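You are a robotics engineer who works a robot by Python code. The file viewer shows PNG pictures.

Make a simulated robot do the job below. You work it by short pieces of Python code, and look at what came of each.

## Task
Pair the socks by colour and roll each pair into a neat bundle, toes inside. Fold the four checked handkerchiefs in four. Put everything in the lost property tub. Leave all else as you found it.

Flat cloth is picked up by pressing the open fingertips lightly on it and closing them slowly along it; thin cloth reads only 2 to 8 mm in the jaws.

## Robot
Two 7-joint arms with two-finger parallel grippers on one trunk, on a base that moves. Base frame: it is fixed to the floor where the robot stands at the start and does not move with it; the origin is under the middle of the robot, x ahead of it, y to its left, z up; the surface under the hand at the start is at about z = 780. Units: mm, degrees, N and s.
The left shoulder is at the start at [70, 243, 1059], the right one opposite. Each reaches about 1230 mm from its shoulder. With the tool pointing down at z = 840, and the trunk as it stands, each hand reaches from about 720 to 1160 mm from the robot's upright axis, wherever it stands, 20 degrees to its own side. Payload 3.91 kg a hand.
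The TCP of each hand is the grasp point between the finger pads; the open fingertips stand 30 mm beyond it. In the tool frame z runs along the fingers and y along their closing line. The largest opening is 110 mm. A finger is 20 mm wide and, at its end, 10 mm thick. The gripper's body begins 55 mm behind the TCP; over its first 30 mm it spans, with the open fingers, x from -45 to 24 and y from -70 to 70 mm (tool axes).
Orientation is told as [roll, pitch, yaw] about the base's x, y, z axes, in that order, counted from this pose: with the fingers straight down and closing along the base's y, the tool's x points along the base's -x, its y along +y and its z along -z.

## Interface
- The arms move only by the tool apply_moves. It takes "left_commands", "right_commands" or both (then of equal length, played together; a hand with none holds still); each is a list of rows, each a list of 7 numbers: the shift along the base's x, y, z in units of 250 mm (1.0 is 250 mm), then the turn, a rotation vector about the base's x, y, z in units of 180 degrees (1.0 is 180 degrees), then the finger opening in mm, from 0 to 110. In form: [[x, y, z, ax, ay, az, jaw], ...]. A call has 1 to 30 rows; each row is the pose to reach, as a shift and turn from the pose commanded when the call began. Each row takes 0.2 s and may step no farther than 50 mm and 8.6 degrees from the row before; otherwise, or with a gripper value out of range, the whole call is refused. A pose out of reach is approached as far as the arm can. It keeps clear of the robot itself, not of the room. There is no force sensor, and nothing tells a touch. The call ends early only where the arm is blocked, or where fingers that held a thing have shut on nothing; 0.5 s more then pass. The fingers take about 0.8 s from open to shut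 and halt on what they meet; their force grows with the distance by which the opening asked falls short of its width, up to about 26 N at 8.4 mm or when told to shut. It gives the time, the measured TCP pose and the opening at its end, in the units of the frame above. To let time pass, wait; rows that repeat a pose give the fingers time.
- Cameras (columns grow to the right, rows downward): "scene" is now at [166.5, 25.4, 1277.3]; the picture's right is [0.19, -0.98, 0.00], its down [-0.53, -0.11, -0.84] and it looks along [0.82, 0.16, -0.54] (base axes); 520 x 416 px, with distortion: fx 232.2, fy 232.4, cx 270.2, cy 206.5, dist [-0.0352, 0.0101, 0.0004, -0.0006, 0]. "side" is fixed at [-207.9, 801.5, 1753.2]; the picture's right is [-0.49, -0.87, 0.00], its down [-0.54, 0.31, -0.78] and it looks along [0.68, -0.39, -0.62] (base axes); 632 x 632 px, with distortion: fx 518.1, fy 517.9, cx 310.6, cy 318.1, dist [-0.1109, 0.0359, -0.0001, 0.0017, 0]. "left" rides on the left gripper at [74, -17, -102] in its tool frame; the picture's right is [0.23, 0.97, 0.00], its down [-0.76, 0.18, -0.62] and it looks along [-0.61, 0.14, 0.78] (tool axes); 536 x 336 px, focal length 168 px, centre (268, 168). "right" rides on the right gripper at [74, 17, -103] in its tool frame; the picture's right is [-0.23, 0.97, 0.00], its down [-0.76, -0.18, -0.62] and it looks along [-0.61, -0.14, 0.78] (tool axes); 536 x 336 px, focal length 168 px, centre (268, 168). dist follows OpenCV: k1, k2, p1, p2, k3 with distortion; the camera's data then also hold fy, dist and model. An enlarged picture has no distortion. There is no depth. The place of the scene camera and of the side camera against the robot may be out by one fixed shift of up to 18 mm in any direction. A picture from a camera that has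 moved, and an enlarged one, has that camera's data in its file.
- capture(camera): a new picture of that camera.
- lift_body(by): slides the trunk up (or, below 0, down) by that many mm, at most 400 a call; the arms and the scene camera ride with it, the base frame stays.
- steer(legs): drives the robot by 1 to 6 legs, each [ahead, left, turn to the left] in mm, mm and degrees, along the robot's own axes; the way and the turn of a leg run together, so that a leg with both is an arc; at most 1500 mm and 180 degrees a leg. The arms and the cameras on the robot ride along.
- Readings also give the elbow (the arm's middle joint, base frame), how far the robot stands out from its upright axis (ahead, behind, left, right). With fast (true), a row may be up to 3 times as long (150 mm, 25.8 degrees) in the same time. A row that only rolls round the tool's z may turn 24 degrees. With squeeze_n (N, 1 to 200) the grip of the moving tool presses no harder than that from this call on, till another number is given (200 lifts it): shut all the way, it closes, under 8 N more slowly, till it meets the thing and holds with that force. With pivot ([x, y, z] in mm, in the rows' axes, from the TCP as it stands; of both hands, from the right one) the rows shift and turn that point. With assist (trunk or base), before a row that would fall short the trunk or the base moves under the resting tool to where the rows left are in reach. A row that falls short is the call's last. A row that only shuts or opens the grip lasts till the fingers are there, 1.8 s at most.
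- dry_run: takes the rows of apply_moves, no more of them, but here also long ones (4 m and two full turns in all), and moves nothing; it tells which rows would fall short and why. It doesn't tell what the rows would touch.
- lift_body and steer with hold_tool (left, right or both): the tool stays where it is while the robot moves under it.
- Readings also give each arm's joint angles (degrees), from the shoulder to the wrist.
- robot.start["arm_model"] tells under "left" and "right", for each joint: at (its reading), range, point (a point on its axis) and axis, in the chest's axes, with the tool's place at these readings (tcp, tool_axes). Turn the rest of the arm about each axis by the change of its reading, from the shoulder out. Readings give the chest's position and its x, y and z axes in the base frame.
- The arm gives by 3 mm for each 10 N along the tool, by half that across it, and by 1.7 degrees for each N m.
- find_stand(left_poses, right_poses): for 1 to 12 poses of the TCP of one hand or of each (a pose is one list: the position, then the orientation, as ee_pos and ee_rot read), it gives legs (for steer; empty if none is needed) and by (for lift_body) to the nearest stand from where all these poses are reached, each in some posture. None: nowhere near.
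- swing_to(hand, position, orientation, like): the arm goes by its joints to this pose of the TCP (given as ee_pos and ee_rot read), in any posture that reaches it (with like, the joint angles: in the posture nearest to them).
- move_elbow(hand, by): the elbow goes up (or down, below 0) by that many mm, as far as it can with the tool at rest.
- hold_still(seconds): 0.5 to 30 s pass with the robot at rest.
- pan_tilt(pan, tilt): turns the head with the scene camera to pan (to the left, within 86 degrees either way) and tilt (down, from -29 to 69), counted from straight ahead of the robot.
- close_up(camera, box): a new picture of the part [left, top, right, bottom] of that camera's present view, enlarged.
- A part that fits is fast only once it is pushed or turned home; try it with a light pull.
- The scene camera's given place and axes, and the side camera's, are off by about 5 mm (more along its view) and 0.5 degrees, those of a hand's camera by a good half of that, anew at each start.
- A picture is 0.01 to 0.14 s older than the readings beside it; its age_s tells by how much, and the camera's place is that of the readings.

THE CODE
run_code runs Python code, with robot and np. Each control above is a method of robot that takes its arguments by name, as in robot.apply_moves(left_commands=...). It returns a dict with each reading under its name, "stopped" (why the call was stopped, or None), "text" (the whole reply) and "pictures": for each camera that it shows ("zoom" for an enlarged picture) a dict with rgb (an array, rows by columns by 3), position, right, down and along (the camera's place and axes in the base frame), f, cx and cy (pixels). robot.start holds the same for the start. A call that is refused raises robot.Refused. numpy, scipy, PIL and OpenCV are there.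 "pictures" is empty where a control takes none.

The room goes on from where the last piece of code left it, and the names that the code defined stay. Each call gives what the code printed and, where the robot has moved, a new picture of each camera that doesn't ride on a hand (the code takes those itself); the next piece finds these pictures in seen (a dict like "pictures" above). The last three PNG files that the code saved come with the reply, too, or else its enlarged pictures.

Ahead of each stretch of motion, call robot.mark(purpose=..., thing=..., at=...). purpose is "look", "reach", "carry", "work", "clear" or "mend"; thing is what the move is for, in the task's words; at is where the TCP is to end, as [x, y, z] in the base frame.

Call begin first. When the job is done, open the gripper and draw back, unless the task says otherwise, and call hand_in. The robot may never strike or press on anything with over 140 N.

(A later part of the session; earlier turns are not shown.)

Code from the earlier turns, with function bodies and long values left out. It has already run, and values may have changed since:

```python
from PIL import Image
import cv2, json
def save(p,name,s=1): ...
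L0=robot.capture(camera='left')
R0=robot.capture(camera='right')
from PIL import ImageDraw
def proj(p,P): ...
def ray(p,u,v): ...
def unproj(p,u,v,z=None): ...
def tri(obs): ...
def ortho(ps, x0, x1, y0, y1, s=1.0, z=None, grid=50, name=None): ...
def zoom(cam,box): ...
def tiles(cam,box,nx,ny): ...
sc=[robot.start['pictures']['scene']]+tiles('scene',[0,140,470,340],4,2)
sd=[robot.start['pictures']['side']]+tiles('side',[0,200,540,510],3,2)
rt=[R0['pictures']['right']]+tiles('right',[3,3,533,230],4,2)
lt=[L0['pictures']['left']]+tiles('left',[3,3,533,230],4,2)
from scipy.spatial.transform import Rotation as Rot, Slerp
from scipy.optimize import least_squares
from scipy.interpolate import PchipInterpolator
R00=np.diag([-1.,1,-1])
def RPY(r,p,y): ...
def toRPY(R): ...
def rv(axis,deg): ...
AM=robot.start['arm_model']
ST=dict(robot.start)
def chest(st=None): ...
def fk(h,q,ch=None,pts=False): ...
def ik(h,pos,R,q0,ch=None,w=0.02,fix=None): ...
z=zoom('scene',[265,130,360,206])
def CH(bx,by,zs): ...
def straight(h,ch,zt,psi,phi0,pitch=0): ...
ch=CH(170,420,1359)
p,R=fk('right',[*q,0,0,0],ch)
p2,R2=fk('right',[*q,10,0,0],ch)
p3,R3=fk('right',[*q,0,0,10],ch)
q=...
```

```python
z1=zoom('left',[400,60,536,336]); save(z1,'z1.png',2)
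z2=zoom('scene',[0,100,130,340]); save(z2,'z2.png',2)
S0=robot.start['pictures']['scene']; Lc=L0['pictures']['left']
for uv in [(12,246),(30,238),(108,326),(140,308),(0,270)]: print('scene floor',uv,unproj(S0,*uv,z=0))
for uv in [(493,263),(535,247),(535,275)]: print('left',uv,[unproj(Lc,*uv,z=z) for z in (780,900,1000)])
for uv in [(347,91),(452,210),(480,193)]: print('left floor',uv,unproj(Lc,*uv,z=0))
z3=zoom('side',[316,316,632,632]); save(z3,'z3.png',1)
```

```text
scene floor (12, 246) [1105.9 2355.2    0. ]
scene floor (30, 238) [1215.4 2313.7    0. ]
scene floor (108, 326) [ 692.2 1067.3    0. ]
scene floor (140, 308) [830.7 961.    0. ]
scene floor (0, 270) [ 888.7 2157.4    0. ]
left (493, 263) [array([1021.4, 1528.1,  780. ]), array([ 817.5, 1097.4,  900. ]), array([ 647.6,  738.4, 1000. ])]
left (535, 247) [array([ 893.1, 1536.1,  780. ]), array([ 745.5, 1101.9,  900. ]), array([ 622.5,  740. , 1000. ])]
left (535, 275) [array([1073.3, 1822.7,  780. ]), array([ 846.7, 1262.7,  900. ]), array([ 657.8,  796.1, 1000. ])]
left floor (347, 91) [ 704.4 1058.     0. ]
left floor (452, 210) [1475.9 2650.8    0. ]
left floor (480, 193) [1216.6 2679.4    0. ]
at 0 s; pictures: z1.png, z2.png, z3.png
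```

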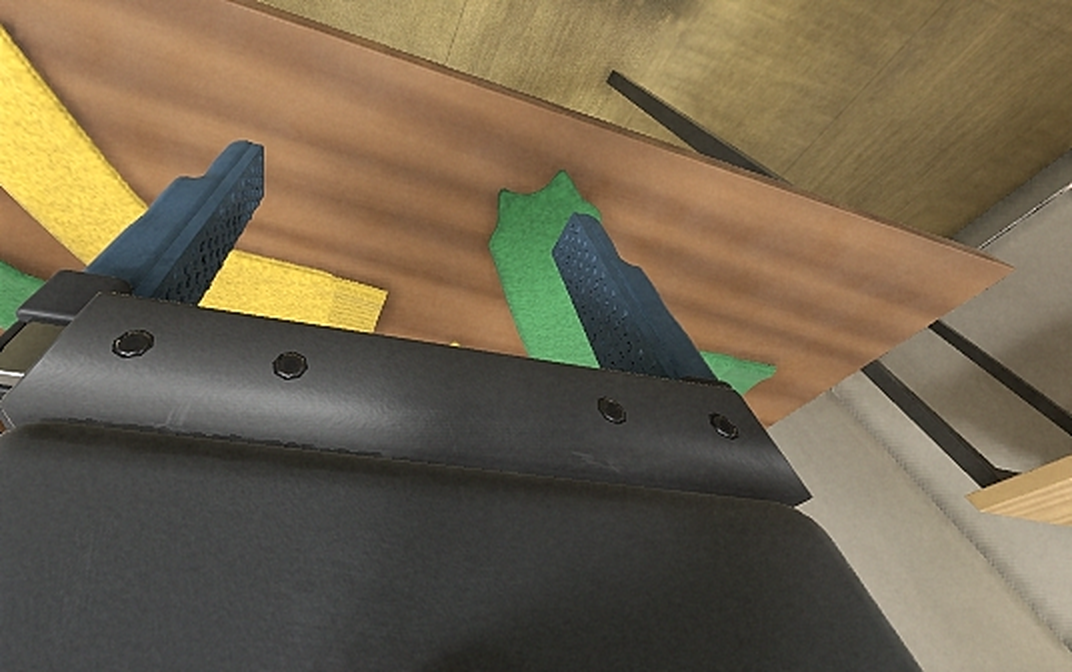

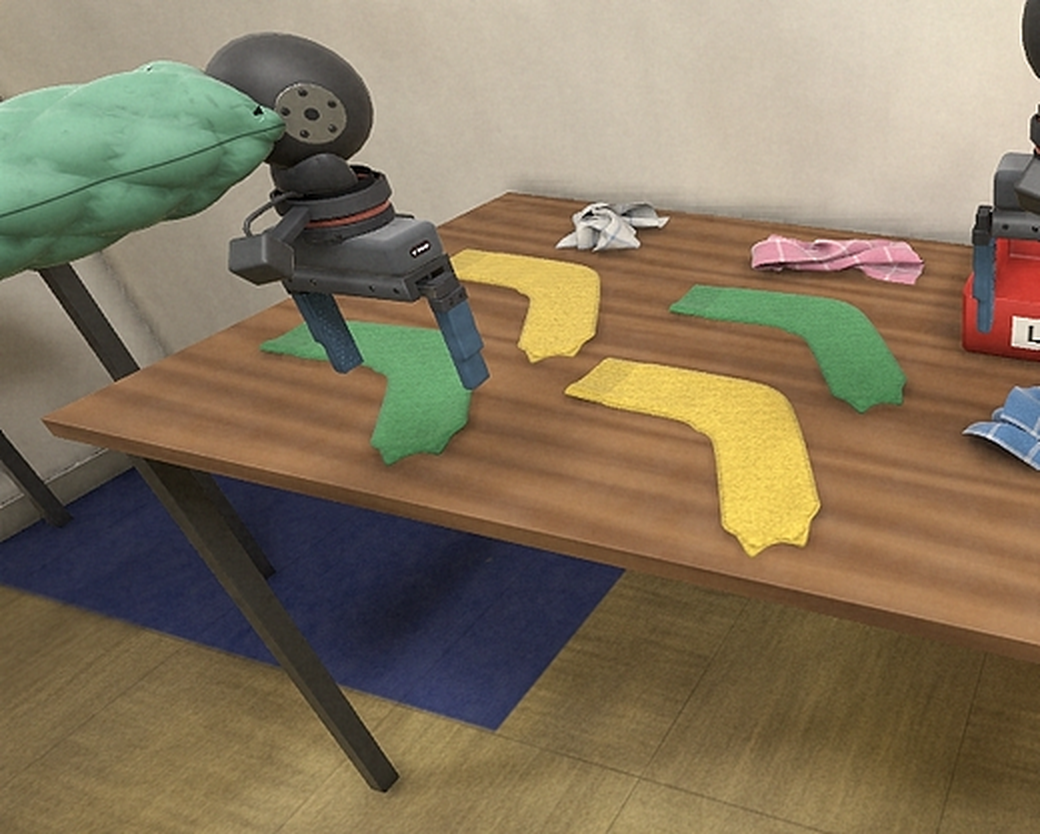

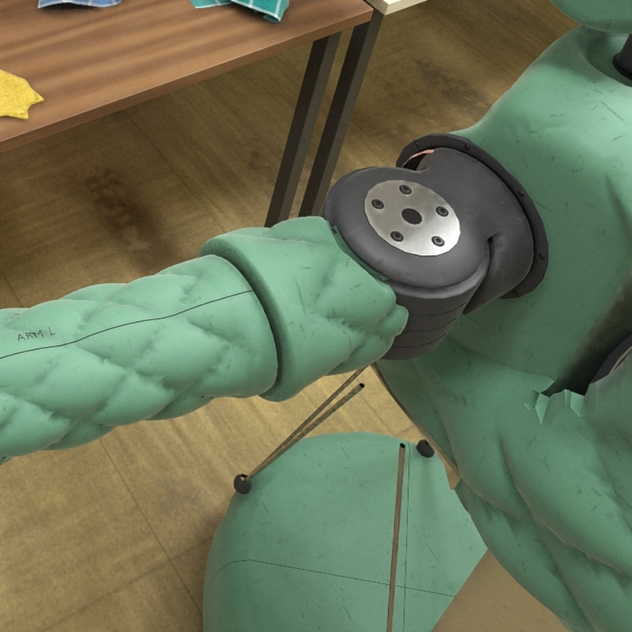

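```python
def upd(r):
    for k,v in r.items():
        if k not in ('pictures','text'): ST[k]=v
    return r
def show(r=None):
    r=r or ST
    for h in ('left','right'):
        print(h[0].upper(),r[h+'_ee_pos'],r[h+'_ee_rot'],'jaw',r[h+'_gripper_width'],'q',r[h+'_joint angles'],'elb',r[h+'_elbow'])
    print('t',r['t'],'stopped',r['stopped'],'base',r['robot x, y, heading'],'chest',r['chest position'])
robot.mark(purpose='reach',thing='socks',at=[840,983,1250])
r=upd(robot.lift_body(by=300)); show()
r=upd(robot.steer(legs=[[210,420,0]])); show()
r=upd(robot.pan_tilt(pan=0,tilt=56)); print(r['text'])
```

```text
L [630.9, 563.9, 1250.5] [-0.1, 0.2, 0.0] jaw 109.9 q [95.3, 82.8, -85.7, 112.7, 94.0, -98.3, 30.1] elb [173.0, 774.0, 1372.0]
R [712.3, 38.3, 1303.8] [-0.1, 0.1, 0.0] jaw 109.9 q [96.4, 25.7, -82.4, 103.7, -82.3, 98.5, -101.0] elb [570.0, -444.0, 1420.0]
t 4.4 stopped None base [0.9, 2.0, 0.1] chest [12.1, 5.2, 1358.9]
L [838.0, 992.7, 1252.8] [0.0, 0.1, 0.6] jaw 109.9 q [95.4, 82.9, -85.6, 112.8, 94.0, -98.4, 30.3] elb [380.0, 1201.0, 1372.0]
R [924.7, 467.7, 1305.3] [0.0, 0.0, 0.5] jaw 109.9 q [96.4, 25.8, -82.3, 103.9, -82.2, 98.5, -100.9] elb [788.0, -15.0, 1421.0]
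t 8.0 stopped None base [211.5, 425.2, 0.7] chest [225.6, 428.7, 1358.9]
t: 9.3
left_ee_pos: [839.0, 994.6, 1251.1]
left_ee_rot: [-0.1, 0.1, 0.6]
left_gripper_width: 109.9
left_joint angles: [95.3, 82.9, -85.7, 112.7, 94.0, -98.4, 30.2]
left_elbow: [380.0, 1201.0, 1372.0]
right_ee_pos: [925.3, 469.5, 1304.5]
right_ee_rot: [-0.2, 0.1, 0.5]
right_gripper_width: 109.9
right_joint angles: [96.4, 25.7, -82.3, 103.8, -82.2, 98.6, -100.9]
right_elbow: [788.0, -14.0, 1421.0]
trunk travel left (down, up): [-805.0, 135.0]
robot x, y, heading: [211.3, 424.9, 0.7]
stands out: [760.0, 270.0, 860.0, 520.0]
chest position: [226.1, 429.9, 1358.9]
chest axes: [[0.9999, 0.0097, -0.0087], [-0.0097, 0.9999, -0.0038], [0.0087, 0.0039, 1.0]]
head pan, tilt: [0.0, 56.0]
at 9 s; pictures: scene, side
```

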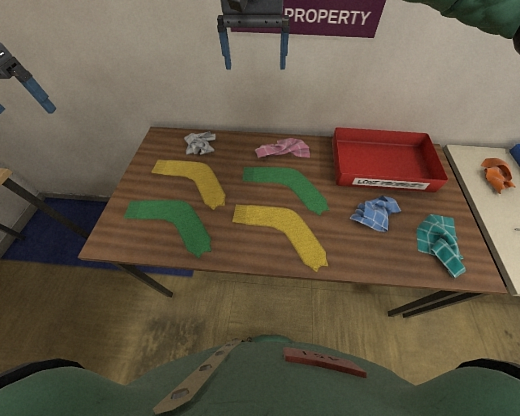

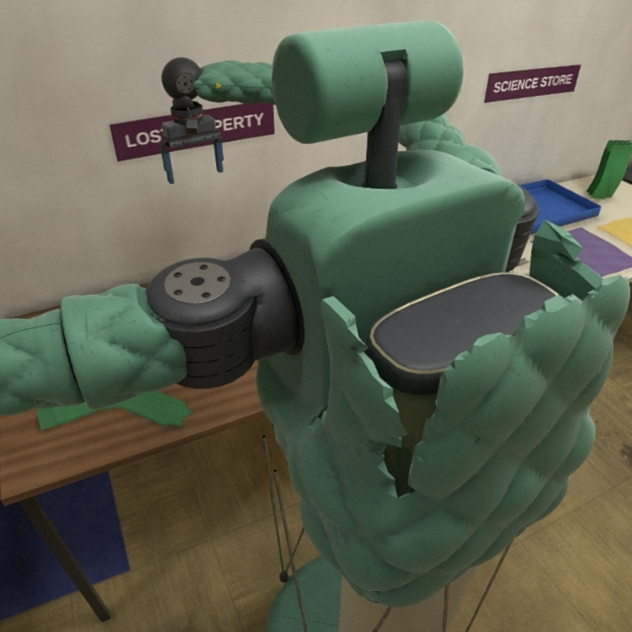

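```python
S1=seen['scene']; print({a:b for a,b in S1.items() if a!='rgb'})
sc1=[S1]+tiles('scene',[70,110,510,300],4,2)
L1=robot.capture(camera='left')['pictures']['left']; R1=robot.capture(camera='right')['pictures']['right']
lt1=[L1]+tiles('left',[3,3,533,230],4,2); rt1=[R1]+tiles('right',[3,3,533,230],4,2)
ortho(sc1,520,1380,-400,1120,s=0.95,name='o1.png',grid=100)
ortho(lt1,520,1380,-400,1120,s=0.95,name='o2.png',grid=100)
ortho(rt1,520,1380,-400,1120,s=0.95,name='o3.png',grid=100)
```

```text
{'position': array([ 360.7,  431.8, 1538. ]), 'right': array([ 0., -1.,  0.]), 'down': array([-0.8, -0. , -0.6]), 'along': array([ 0.6,  0. , -0.8]), 'f': 232.2, 'cx': 270.2, 'cy': 206.5, 'fy': 232.4, 'dist': array([-0.,  0.,  0., -0.,  0.]), 'model': 'radial', 'age_s': 0.028}
at 9 s; pictures: o1.png, o2.png, o3.png
```

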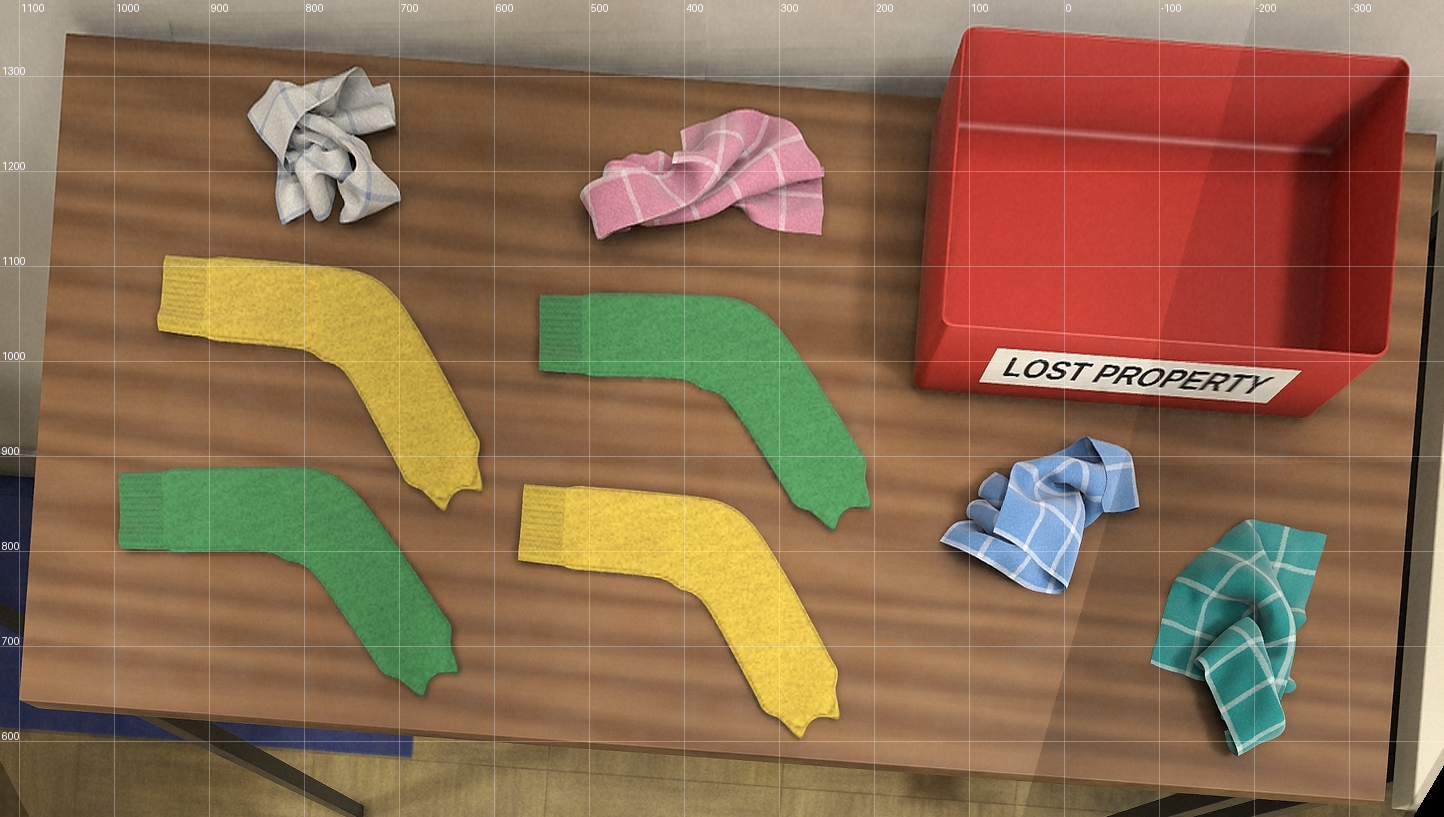

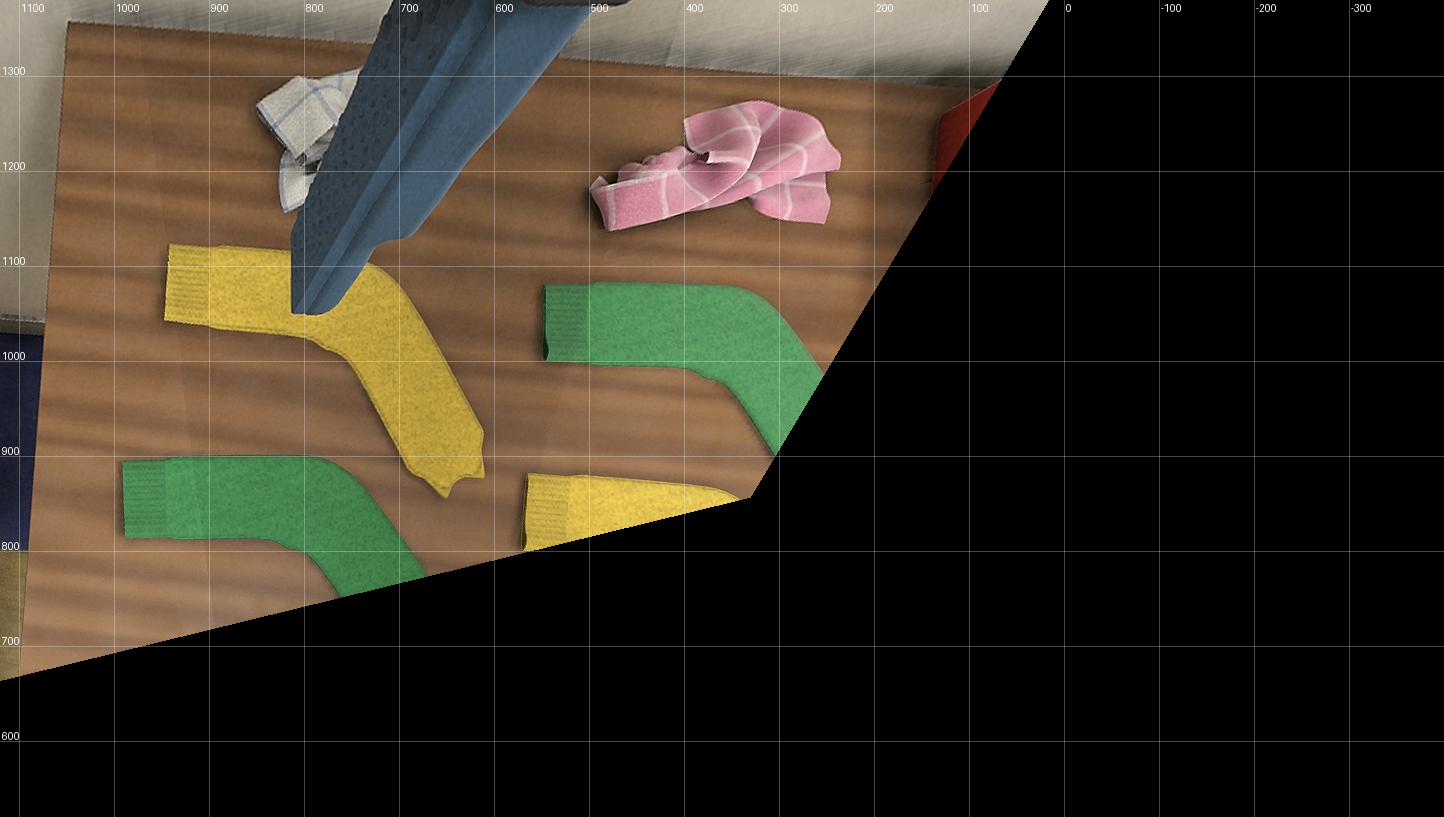

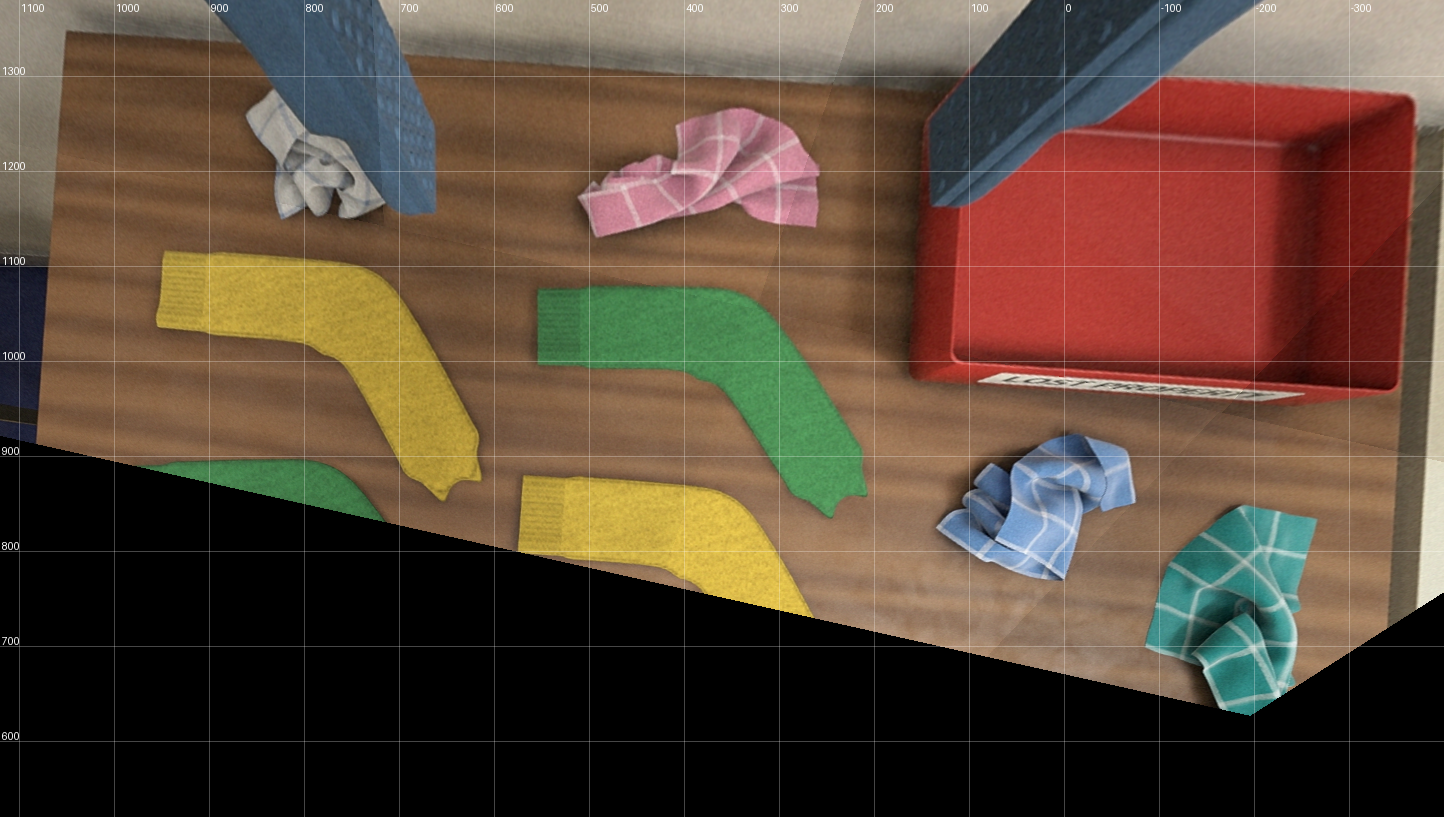

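```python
def px2w(c,r,x1=1380,y1=1120,s=0.95): return np.array([x1-r/s,y1-c/s])
feats={'yBc1':(165,256),'yBc2':(158,330),'yBt1':(444,509),'yBt2':(482,489),'gAc1':(540,296),'gAc2':(540,370),'gAt1':(834,529),'gAt2':(870,506),
'gBc1':(120,474),'gBc2':(120,548),'gBt1':(423,695),'gBt2':(458,670),'yAc1':(525,485),'yAc2':(519,559),'yAt1':(801,737),'yAt2':(839,717),
'pink':(822,234),'teal1':(1326,535),'teal2':(1152,663),'T1':(67,34),'T2':(21,700),'T3':(1386,781)}
fz={k:(0 if k[0]=='T' else 3.) for k in feats}
views={'S0':(sc,'scene'),'sd':(sd,'side'),'L0':(lt,'left'),'R0':(rt,'right'),'S1':(sc1,'scene'),'L1':(lt1,'left'),'R1':(rt1,'right')}
def patch(ps,c,half,s=2): return ortho(ps,c[0]-half,c[0]+half,c[1]-half,c[1]+half,s=s,grid=0)[1]
def prep(a):
    a=cv2.GaussianBlur(a,(0,0),1.2).astype(np.float32)+8; return np.log(a)
OBS=[]
for k,cr in feats.items():
    c=px2w(*cr); T=prep(patch(sc1,c,16)); row=[]
    for vn,(ps,cam) in views.items():
        I=patch(ps,c,42); m=cv2.matchTemplate(prep(I),T,cv2.TM_CCOEFF_NORMED); j,i=np.unravel_index(np.argmax(m),m.shape)
        if m.max()>0.88 and (I.sum(2)==0).mean()<0.3:
            w=c+np.array([26-j/2,26-i/2]); d=np.array([*w,780.])-ps[0]['position']; d/=np.linalg.norm(d)
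            B=np.array([ps[0]['right'],ps[0]['down'],ps[0]['along']]).T
            OBS.append((k,vn,cam,ps[0]['position'],B,B.T@d)); row.append(f"{vn}:{(w-c)[0]:.0f},{(w-c)[1]:.0f}")
    print(k,c,' '.join(row))
cams=['scene','side','left','right']; fk_=list(feats)
def res(x):
    sh=x[24:27]; zt=x[27]; out=[]
    for k,vn,cam,o,B,dc in OBS:
        i=cams.index(cam); c=x[6*i:6*i+6]; j=fk_.index(k)
        o2=o+B@c[:3]+(sh if i<2 else 0); d=B@Rot.from_rotvec(np.radians(c[3:])).apply(dc)
        P=o2+d*(zt+fz[k]-o2[2])/d[2]; out+=list((P[:2]-x[28+2*j:30+2*j])/1.2)
    for i in range(4):
        s=1 if i<2 else .6; out+=list(x[6*i:6*i+3]/(np.array([3,3,6])*s))+list(x[6*i+3:6*i+6]/(.35*s))
    out+=list(sh/9)+[(zt-780)/5]
    return np.array(out)
x0=np.r_[np.zeros(27),780,np.concatenate([px2w(*feats[k]) for k in fk_])]
sol=least_squares(res,x0,loss='soft_l1'); X=sol.x
np.set_printoptions(precision=2)
print(X[:24].reshape(4,6),X[24:28],np.sqrt(np.mean(sol.fun**2)))
cov=np.linalg.inv(sol.jac.T@sol.jac); print('sd z',np.sqrt(cov[27,27]),'sd xy',np.sqrt(cov[28,28]),np.sqrt(cov[29,29]))
FE={k:X[28+2*j:30+2*j] for j,k in enumerate(fk_)}
for k in FE: print(k,FE[k],FE[k]-px2w(*feats[k]))
```

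```text
yBc1 [1110.5  946.3] S0:0,4 sd:-8,-4 S1:0,0 L1:12,-6 R1:4,1
yBc2 [1032.6  953.7] sd:-7,-6 S1:0,0 R1:4,1
yBt1 [844.2 652.6] S0:-3,-2 S1:0,0 L1:12,-2 R1:9,1
yBt2 [865.3 612.6] S0:-3,-0 S1:0,0 L1:12,-4 R1:10,1
gAc1 [1068.4  551.6] S0:-1,4 R0:8,9 S1:0,0 R1:6,2
gAc2 [990.5 551.6] S1:0,0
gAt1 [823.2 242.1] S0:-4,0 sd:2,4 L0:16,-3 R0:11,4 S1:0,0 R1:14,3
gAt2 [847.4 204.2] S0:-4,0 sd:2,4 L0:16,-4 S1:0,0 R1:13,4
gBc1 [881.1 993.7] sd:-4,-4 S1:0,0
gBc2 [803.2 993.7] S0:1,6 L0:17,10 S1:0,0
gBt1 [648.4 674.7] S0:-4,-2 L0:14,2 S1:0,0
gBt2 [674.7 637.9] S0:-4,-2 L0:14,2 S1:0,0
yAc1 [869.5 567.4] S0:-2,3 S1:0,0 R1:9,0
yAc2 [791.6 573.7] L0:16,1 S1:0,0
yAt1 [604.2 276.8] sd:4,2 S1:0,0
yAt2 [625.3 236.8] S0:-4,0 sd:4,2 S1:0,0
pink [1133.7  254.7] S0:-4,2 sd:-4,6 S1:0,0 L1:11,-6 R1:8,5
teal1 [ 816.8 -275.8] S0:-5,2 sd:6,6 R0:13,8 S1:0,0 R1:16,10
teal2 [682.1 -92.6] S0:-4,1 sd:6,4 R0:14,4 S1:0,0 R1:16,6
T1 [1344.2 1049.5] S0:-4,-2 S1:0,0 L1:13,-2 R1:3,0
T2 [ 643.2 1097.9] S1:0,0
T3 [ 557.9 -338.9] S1:0,0
[[ 0.21 -4.2  12.3  -0.29 -0.01 -0.09]
 [ 0.19  0.74  0.14 -0.06  0.04  0.23]
 [-1.43 -0.94  1.03  0.32  0.14 -0.02]
 [ 1.49  0.16 -2.54 -0.04 -0.42  0.12]] [  6.31   1.08   7.26 779.88] 0.6399990265679463
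sd z 2.2643049969792317 sd xy 2.559645165656472 2.3491516838921807
yBc1 [1115.52  942.56] [ 4.99 -3.76]
yBc2 [1037.93  949.75] [ 5.3  -3.93]
yBt1 [852.92 651.58] [ 8.71 -1.05]
yBt2 [873.8  611.68] [ 8.54 -0.96]
gAc1 [1074.34  552.52] [5.92 0.94]
gAc2 [997.61 551.69] [7.08 0.11]
gAt1 [832.61 244.31] [9.45 2.21]
gAt2 [856.78 206.98] [9.42 2.77]
gBc1 [888.7  990.21] [ 7.64 -3.47]
gBc2 [812.73 993.62] [ 9.57 -0.07]
gBt1 [658.92 673.3 ] [10.5  -1.43]
gBt2 [684.98 636.73] [10.24 -1.16]
yAc1 [878.23 567.57] [8.76 0.2 ]
yAc2 [801.18 573.38] [ 9.6  -0.31]
yAt1 [615.69 278.29] [11.48  1.45]
yAt2 [636.64 238.55] [11.38  1.71]
pink [1138.62  257.4 ] [4.93 2.66]
teal1 [ 827.27 -269.86] [10.42  5.93]
teal2 [693.56 -88.78] [11.45  3.85]
T1 [1348.69 1045.6 ] [ 4.48 -3.88]
T2 [ 654.16 1096.54] [11.   -1.35]
T3 [ 571.47 -337.59] [13.57  1.35]
at 9 s; pictures: none, as the robot has not moved
```

```python
np.set_printoptions(precision=1)
CAL=X.copy()
def fix(p,cam):
    q=dict(p); i=cams.index(cam); c=CAL[6*i:6*i+6]
    B=np.array([p['right'],p['down'],p['along']]).T
    q['position']=p['position']+B@c[:3]+(CAL[24:27] if i<2 else 0)
    B2=B@Rot.from_rotvec(np.radians(c[3:])).as_matrix(); q['right'],q['down'],q['along']=B2.T; q['raw']=p; q['cam']=cam
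    return q
def cap(cam): return fix(robot.capture(camera=cam)['pictures'][cam],cam)
def zm(cam,box): return fix(zoom(cam,box),cam)
SZ={'scene':(520,416),'side':(632,632),'left':(536,336),'right':(536,336)}
def look(cam,P,rad,base=None):
    b=base or cap(cam); P=np.array(P,float); uv=proj(b,P); dist=(P-b['position'])@b['along']; W,H=SZ[cam]
    hh=min(max(rad*b['f']/max(dist,30),H/12),H/2); hw=hh*W/H
    u=np.clip(uv[0],hw,W-hw); v=np.clip(uv[1],hh,H-hh)
    return zm(cam,[u-hw,v-hh,u+hw,v+hh])
def region(cam,x0,x1,y0,y1,z=780,n=(2,2)):
    b=cap(cam); W,H=SZ[cam]
    G=np.array([[x,y,z] for x in np.linspace(x0,x1,7) for y in np.linspace(y0,y1,7)]); uv=proj(b,G); uv=uv[uv[:,0]>-5e3]
    l,t=np.clip(uv.min(0),3,[W-20,H-20]); r,bt=np.clip(uv.max(0),20,[W-3,H-3])
    return [b]+[fix(p,cam) for p in tiles(cam,[l,t,r,bt],*n)]
def top(x0,x1,y0,y1,name='o1.png',cam='scene',s=None,z=782,grid=50,n=(2,2)):
    ps=region(cam,x0,x1,y0,y1,z,n); s=s or min(1200/(y1-y0),900/(x1-x0),3)
    ortho(ps,x0,x1,y0,y1,s=s,z=z,grid=grid,name=name); return ps
CMD={}
def meas(h): return np.array(ST[h+'_ee_pos'],float),RPY(*ST[h+'_ee_rot'])
def sync(*hs):
    for h in hs or ('left','right'):
        p,R=meas(h); CMD[h]=[p,R,CMD[h][2] if h in CMD else 110.]
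sync()
def K(p=None,R=None,j=None): return [None if p is None else np.array(p,float),R,j]
def ang(A,B): return np.degrees(np.linalg.norm(Rot.from_matrix(A@B.T).as_rotvec()))
def plan(L=None,R=None,v=220,w=38,jv=130,ease=0.35,lin=False):
    ks={}
    for h,k in (('left',L),('right',R)):
        if k is None: continue
        out=[list(CMD[h])]
        for a in k: out.append([out[-1][i] if a[i] is None else a[i] for i in range(3)])
        ks[h]=out
    n=len(next(iter(ks.values()))); vs=np.broadcast_to(v,n-1)
    dt=[max([0.05]+[max(np.linalg.norm(k[i+1][0]-k[i][0])/vs[i],ang(k[i+1][1],k[i][1])/w,abs(k[i+1][2]-k[i][2])/jv) for k in ks.values()]) for i in range(n-1)]
    S=np.r_[0,np.cumsum(dt)]
    from scipy.interpolate import interp1d
    mk=(lambda a:interp1d(S,a,axis=0)) if lin else (lambda a:PchipInterpolator(S,a,axis=0))
    F={}
    for h,k in ks.items():
        Q=[Rot.from_matrix(a[1]@k[0][1].T).as_quat() for a in k]
        for i in range(1,n):
            if Q[i]@Q[i-1]<0: Q[i]=-Q[i]
        F[h]=(mk(np.array([a[0] for a in k])),mk(np.array(Q)),mk(np.array([a[2] for a in k],float)))
    N=max(1,int(np.ceil((S[-1]+ease)/0.2)))
    while True:
        t=np.linspace(0,N*0.2,N*20+1); e=max(min(ease,N*0.1),1e-3); vel=np.minimum(1,np.minimum(t,t[-1]-t)/e+0.02)
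        s=np.r_[0,np.cumsum((vel[1:]+vel[:-1])/2)]; s=np.clip((s/s[-1]*S[-1])[20::20],0,S[-1])
        rows={h:[[f[0](x),Rot.from_quat(f[1](x)).as_matrix()@ks[h][0][1],float(f[2](x))] for x in s] for h,f in F.items()}
        ok=all(np.linalg.norm(b[0]-a[0])<49 and ang(a[1],b[1])<8.4 for h in rows for a,b in zip([CMD[h]]+rows[h][:-1],rows[h]))
        if ok: return rows
        N+=1
def enc(h,rows):
    p0,R0,_=CMD[h]
    return [[*map(float,(r[0]-p0)/250),*map(float,Rot.from_matrix(r[1]@R0.T).as_rotvec()/np.pi),float(np.clip(r[2],0,110))] for r in rows]
def play(rows,quiet=False,**kw):
    n=len(next(iter(rows.values()))); nch=int(np.ceil(n/30)); sz=int(np.ceil(n/nch))
    for i in range(0,n,sz):
        r=upd(robot.apply_moves(**{h+'_commands':enc(h,rows[h][i:i+sz]) for h in rows},**kw))
        for h in rows: CMD[h]=list(rows[h][i:i+sz][-1])
        bad=[h for h in rows if np.linalg.norm(meas(h)[0]-CMD[h][0])>10 or ang(meas(h)[1],CMD[h][1])>5]
        if r['stopped'] or bad:
            print(r['text']); print('wanted',{h:(CMD[h][0],toRPY(CMD[h][1])) for h in rows}); sync(*rows); raise RuntimeError('stopped: '+str(r['stopped']))
    if not quiet:
        for h in rows: print(h[0].upper(),'cmd',CMD[h][0],'err',meas(h)[0]-CMD[h][0],'rot',ST[h+'_ee_rot'],'jaw',ST[h+'_gripper_width'],'q',ST[h+'_joint angles'],'t',ST['t'])
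    return r
def go(L=None,R=None,v=220,w=38,jv=130,ease=0.35,lin=False,**kw): return play(plan(L,R,v,w,jv,ease,lin),**kw)
def dry(L=None,R=None,**kw):
    rows=plan(L,R,**kw); n=len(next(iter(rows.values()))); idx=np.unique(np.linspace(0,n-1,min(n,30)).round().astype(int))
    r=robot.dry_run(**{h+'_commands':enc(h,[rows[h][i] for i in idx]) for h in rows}); print(n,'rows:',r['text'][:700]); return r
def Y(yaw): return RPY(0,0,yaw)
pL=np.array([1082.5,910.5]); pR=np.array([903,653.])
KL=[K([*pL,850],Y(-4),42)]; KR=[K([*pR,850],Y(-62),42)]
r=dry(KL,KR)
```

```text
13 rows: every row is in reach
at 9 s; pictures: scene, side
```

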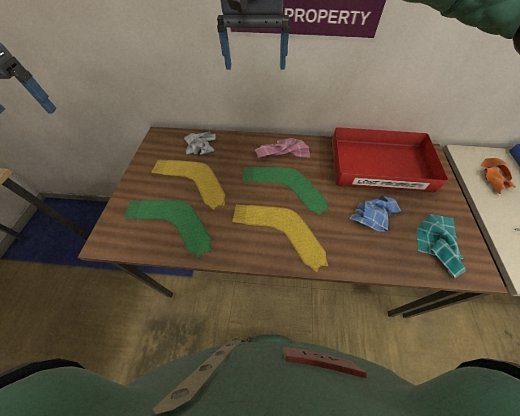

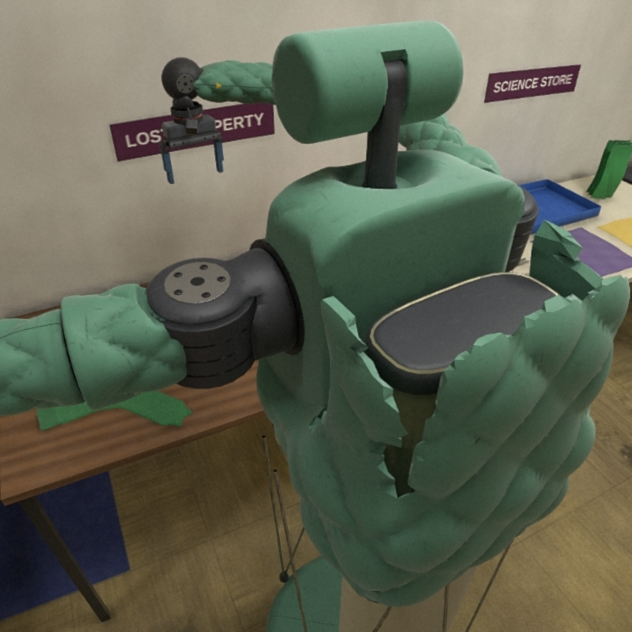

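```python
robot.mark(purpose='reach',thing='yellow sock',at=[*pL,811])
go([K([*pL,835],Y(-4),42)],[K([*pR,835],Y(-62),42)])
show()
def tips(h,jaw=None):
    p,R=meas(h); j=ST[h+'_gripper_width'] if jaw is None else jaw
    return [[p+R@np.array([x,s*(j/2+y),30]) for x,y in ((-10,0),(10,0),(10,10),(-10,10),(-10,0))] for s in (-1,1)]
def draw(p,name=None,polys=(),pts=(),s=2,hands=()):
    im=Image.fromarray(p['rgb']).resize((int(p['rgb'].shape[1]*s),int(p['rgb'].shape[0]*s)),Image.LANCZOS); d=ImageDraw.Draw(im)
    polys=list(polys)
    for h in hands: polys+=tips(h)
    for pl in polys:
        uv=proj(p,np.array(pl))*s
        if uv.min()>-5e3: d.line([tuple(a) for a in uv],fill=(255,0,0),width=1)
    for i,P in enumerate(pts):
        u,v=proj(p,np.array(P))*s; d.ellipse([u-3,v-3,u+3,v+3],outline=(255,0,255)); d.text((u+4,v),str(i),fill=(255,0,255))
    if name: im.save(name)
    return im
def sheet(ims,name,cols=2):
    ims=[Image.fromarray(i['rgb']) if isinstance(i,dict) else i for i in ims]
    w=max(i.width for i in ims); h=max(i.height for i in ims); o=Image.new('RGB',(w*cols,h*int(np.ceil(len(ims)/cols))))
    for k,i in enumerate(ims): o.paste(i,((k%cols)*w,(k//cols)*h))
    o.save(name)
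L2=cap('left'); R2=cap('right')
a=look('left',[*pL,785],90,L2); b=look('right',[*pR,785],90,R2)
c=look('scene',[*pL,800],70); d=look('scene',[*pR,800],70)
fp=[[*FE[k],783] for k in ('yBc1','yBc2','yBt1','yBt2')]
sheet([draw(x,pts=fp,hands=('left','right'),s=1.4) for x in (a,b,c,d)],'z1.png')
```

```text
L cmd [1082.5  910.5  835. ] err [-1.5 -1.2  2.8] rot [0.0, -0.2, -3.8] jaw 41.1 q [71.1, 49.6, -95.4, 72.6, 83.2, -66.9, 20.6] t 13.3
R cmd [903. 653. 835.] err [-1.5 -1.1  1.8] rot [0.0, -0.2, -62.2] jaw 41.1 q [69.0, 5.4, -99.2, 83.0, -110.6, 76.9, -35.4] t 13.3
L [1081.0, 909.3, 837.8] [0.0, -0.2, -3.8] jaw 41.1 q [71.1, 49.6, -95.4, 72.6, 83.2, -66.9, 20.6] elb [635.0, 1059.0, 1234.0]
R [901.5, 651.9, 836.8] [0.0, -0.2, -62.2] jaw 41.1 q [69.0, 5.4, -99.2, 83.0, -110.6, 76.9, -35.4] elb [790.0, 174.0, 1160.0]
t 13.3 stopped None base [211.3, 424.9, 0.7] chest [228.6, 430.5, 1359.2]
at 13 s; pictures: scene, side, z1.png
```

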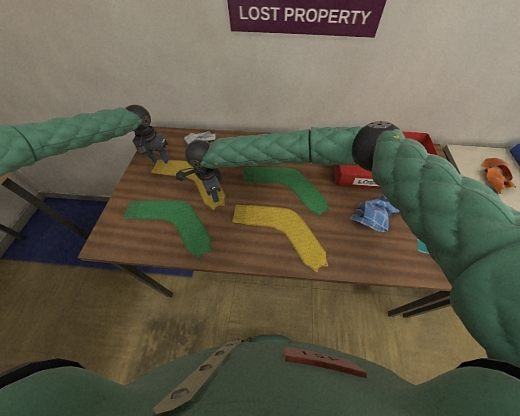

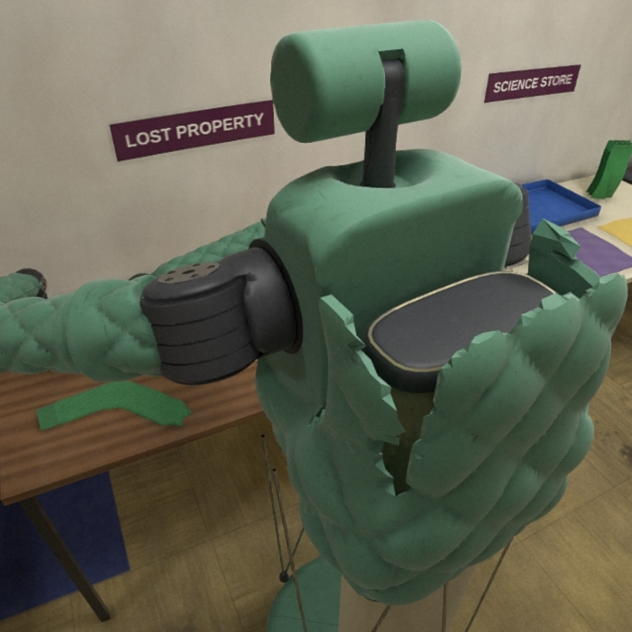

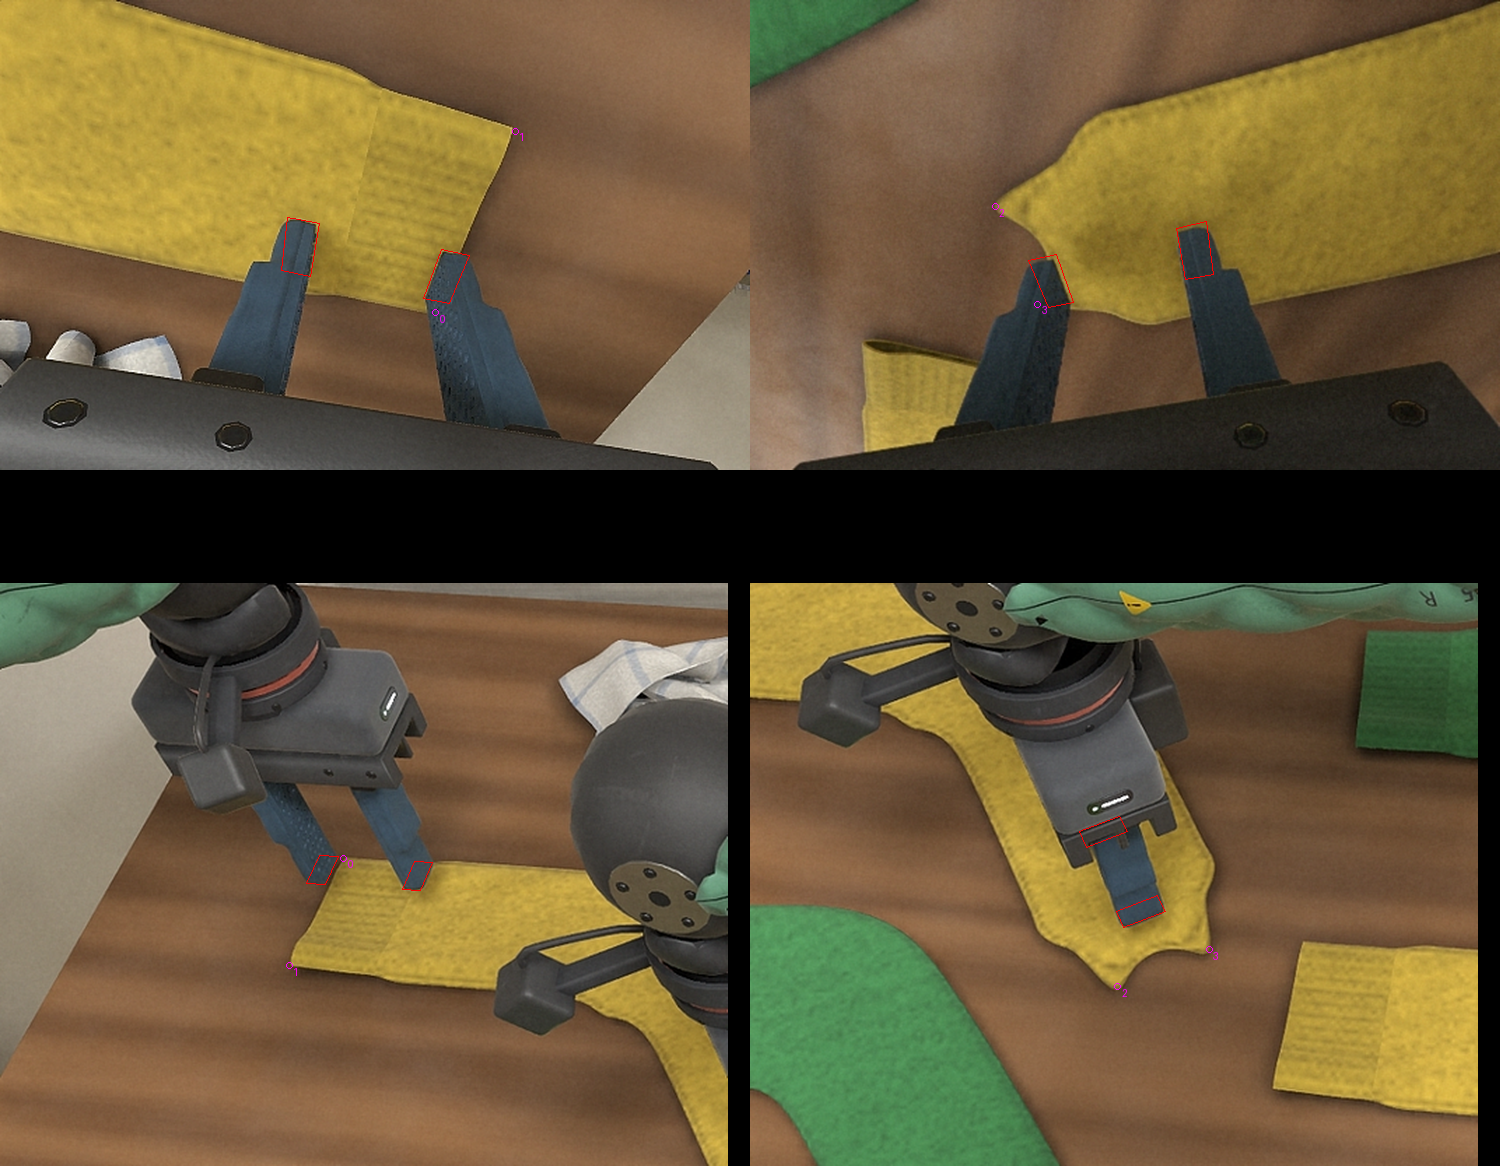

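```python
go([K([*pL,814])],[K([*pR,814])],v=60)
go([K([*pL,809])],[K([*pR,809])],v=30)
a=look('left',[*pL,785],60); b=look('right',[*pR,785],60)
sheet([draw(x,s=1.4) for x in (a,b)],'z1.png')
```

```text
L cmd [1082.5  910.5  814. ] err [-1.3 -1.2  2.4] rot [0.0, -0.1, -3.8] jaw 41.1 q [70.6, 48.7, -96.8, 70.9, 83.8, -65.1, 20.1] t 14.3
R cmd [903. 653. 814.] err [-1.5 -0.4  1.4] rot [-0.1, -0.2, -62.2] jaw 41.1 q [67.9, 4.9, -99.9, 81.4, -111.4, 75.7, -36.0] t 14.3
L cmd [1082.5  910.5  809. ] err [-1.3 -1.5  3.8] rot [0.0, -0.1, -3.8] jaw 41.1 q [70.3, 48.4, -96.7, 70.5, 83.7, -64.9, 19.9] t 15.1
R cmd [903. 653. 809.] err [-1.4 -0.8  3.8] rot [0.1, -0.2, -62.2] jaw 41.1 q [67.7, 4.8, -100.0, 81.2, -111.5, 75.4, -36.1] t 15.1
at 15 s; pictures: scene, side, z1.png
```

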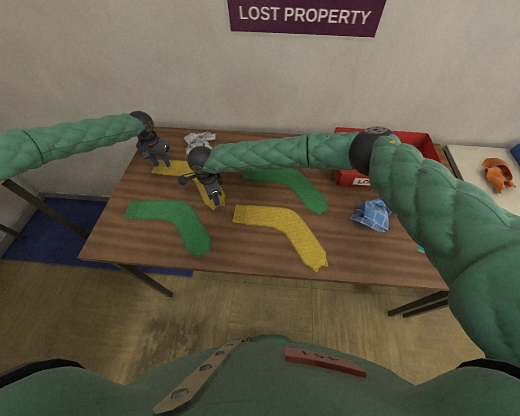

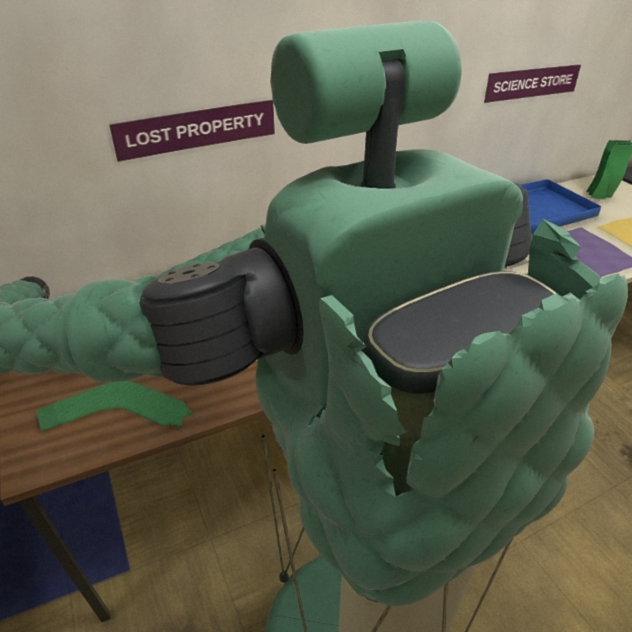

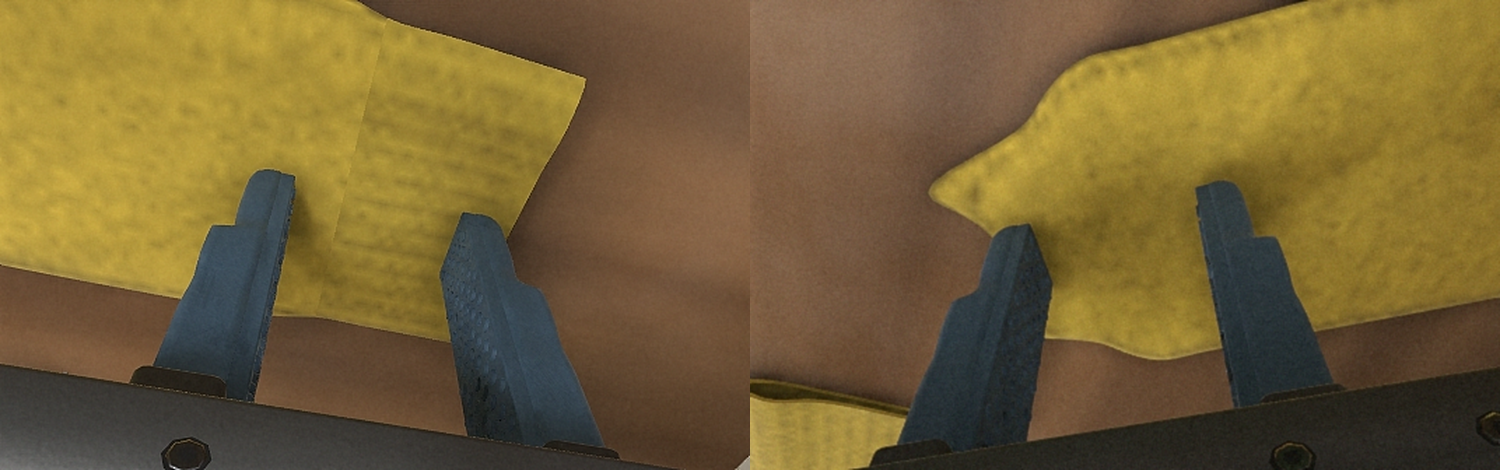

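```python
dLeg=np.array([-0.07,-0.9975]); dFoot=np.array([0.885,0.465])
def pinch(hs,shift=None,steps=(34,27,20,13,0,0),**kw):
    rows={}
    for h in hs:
        p,R,j=CMD[h]; s=np.zeros(3) if shift is None or shift.get(h) is None else np.r_[shift[h],0][:3]
        rows[h]=[[p+s*(j-max(x,6))/2,R,float(x)] for x in steps]
    return play(rows,**kw)
robot.mark(purpose='reach',thing='yellow sock',at=[*(pL+18*dLeg),812])
pinch(('left','right'),{'left':dLeg,'right':dFoot})
a=look('left',CMD['left'][0]-[0,0,25],60); b=look('right',CMD['right'][0]-[0,0,25],60)
c=look('scene',CMD['left'][0],70); d=look('scene',CMD['right'][0],70)
sheet([draw(x,s=1.3) for x in (a,b,c,d)],'z1.png')
```

```text
L cmd [1081.2  892.5  809. ] err [-1.6 -2.   3.6] rot [0.1, -0.2, -4.1] jaw 4.1 q [70.1, 47.9, -96.6, 71.7, 82.9, -65.2, 21.6] t 16.8
R cmd [918.9 661.4 809. ] err [-1.7 -1.4  3.9] rot [-0.1, 0.0, -62.0] jaw 4.1 q [67.8, 3.6, -99.5, 78.1, -110.5, 75.2, -38.3] t 16.8
at 17 s; pictures: scene, side, z1.png
```

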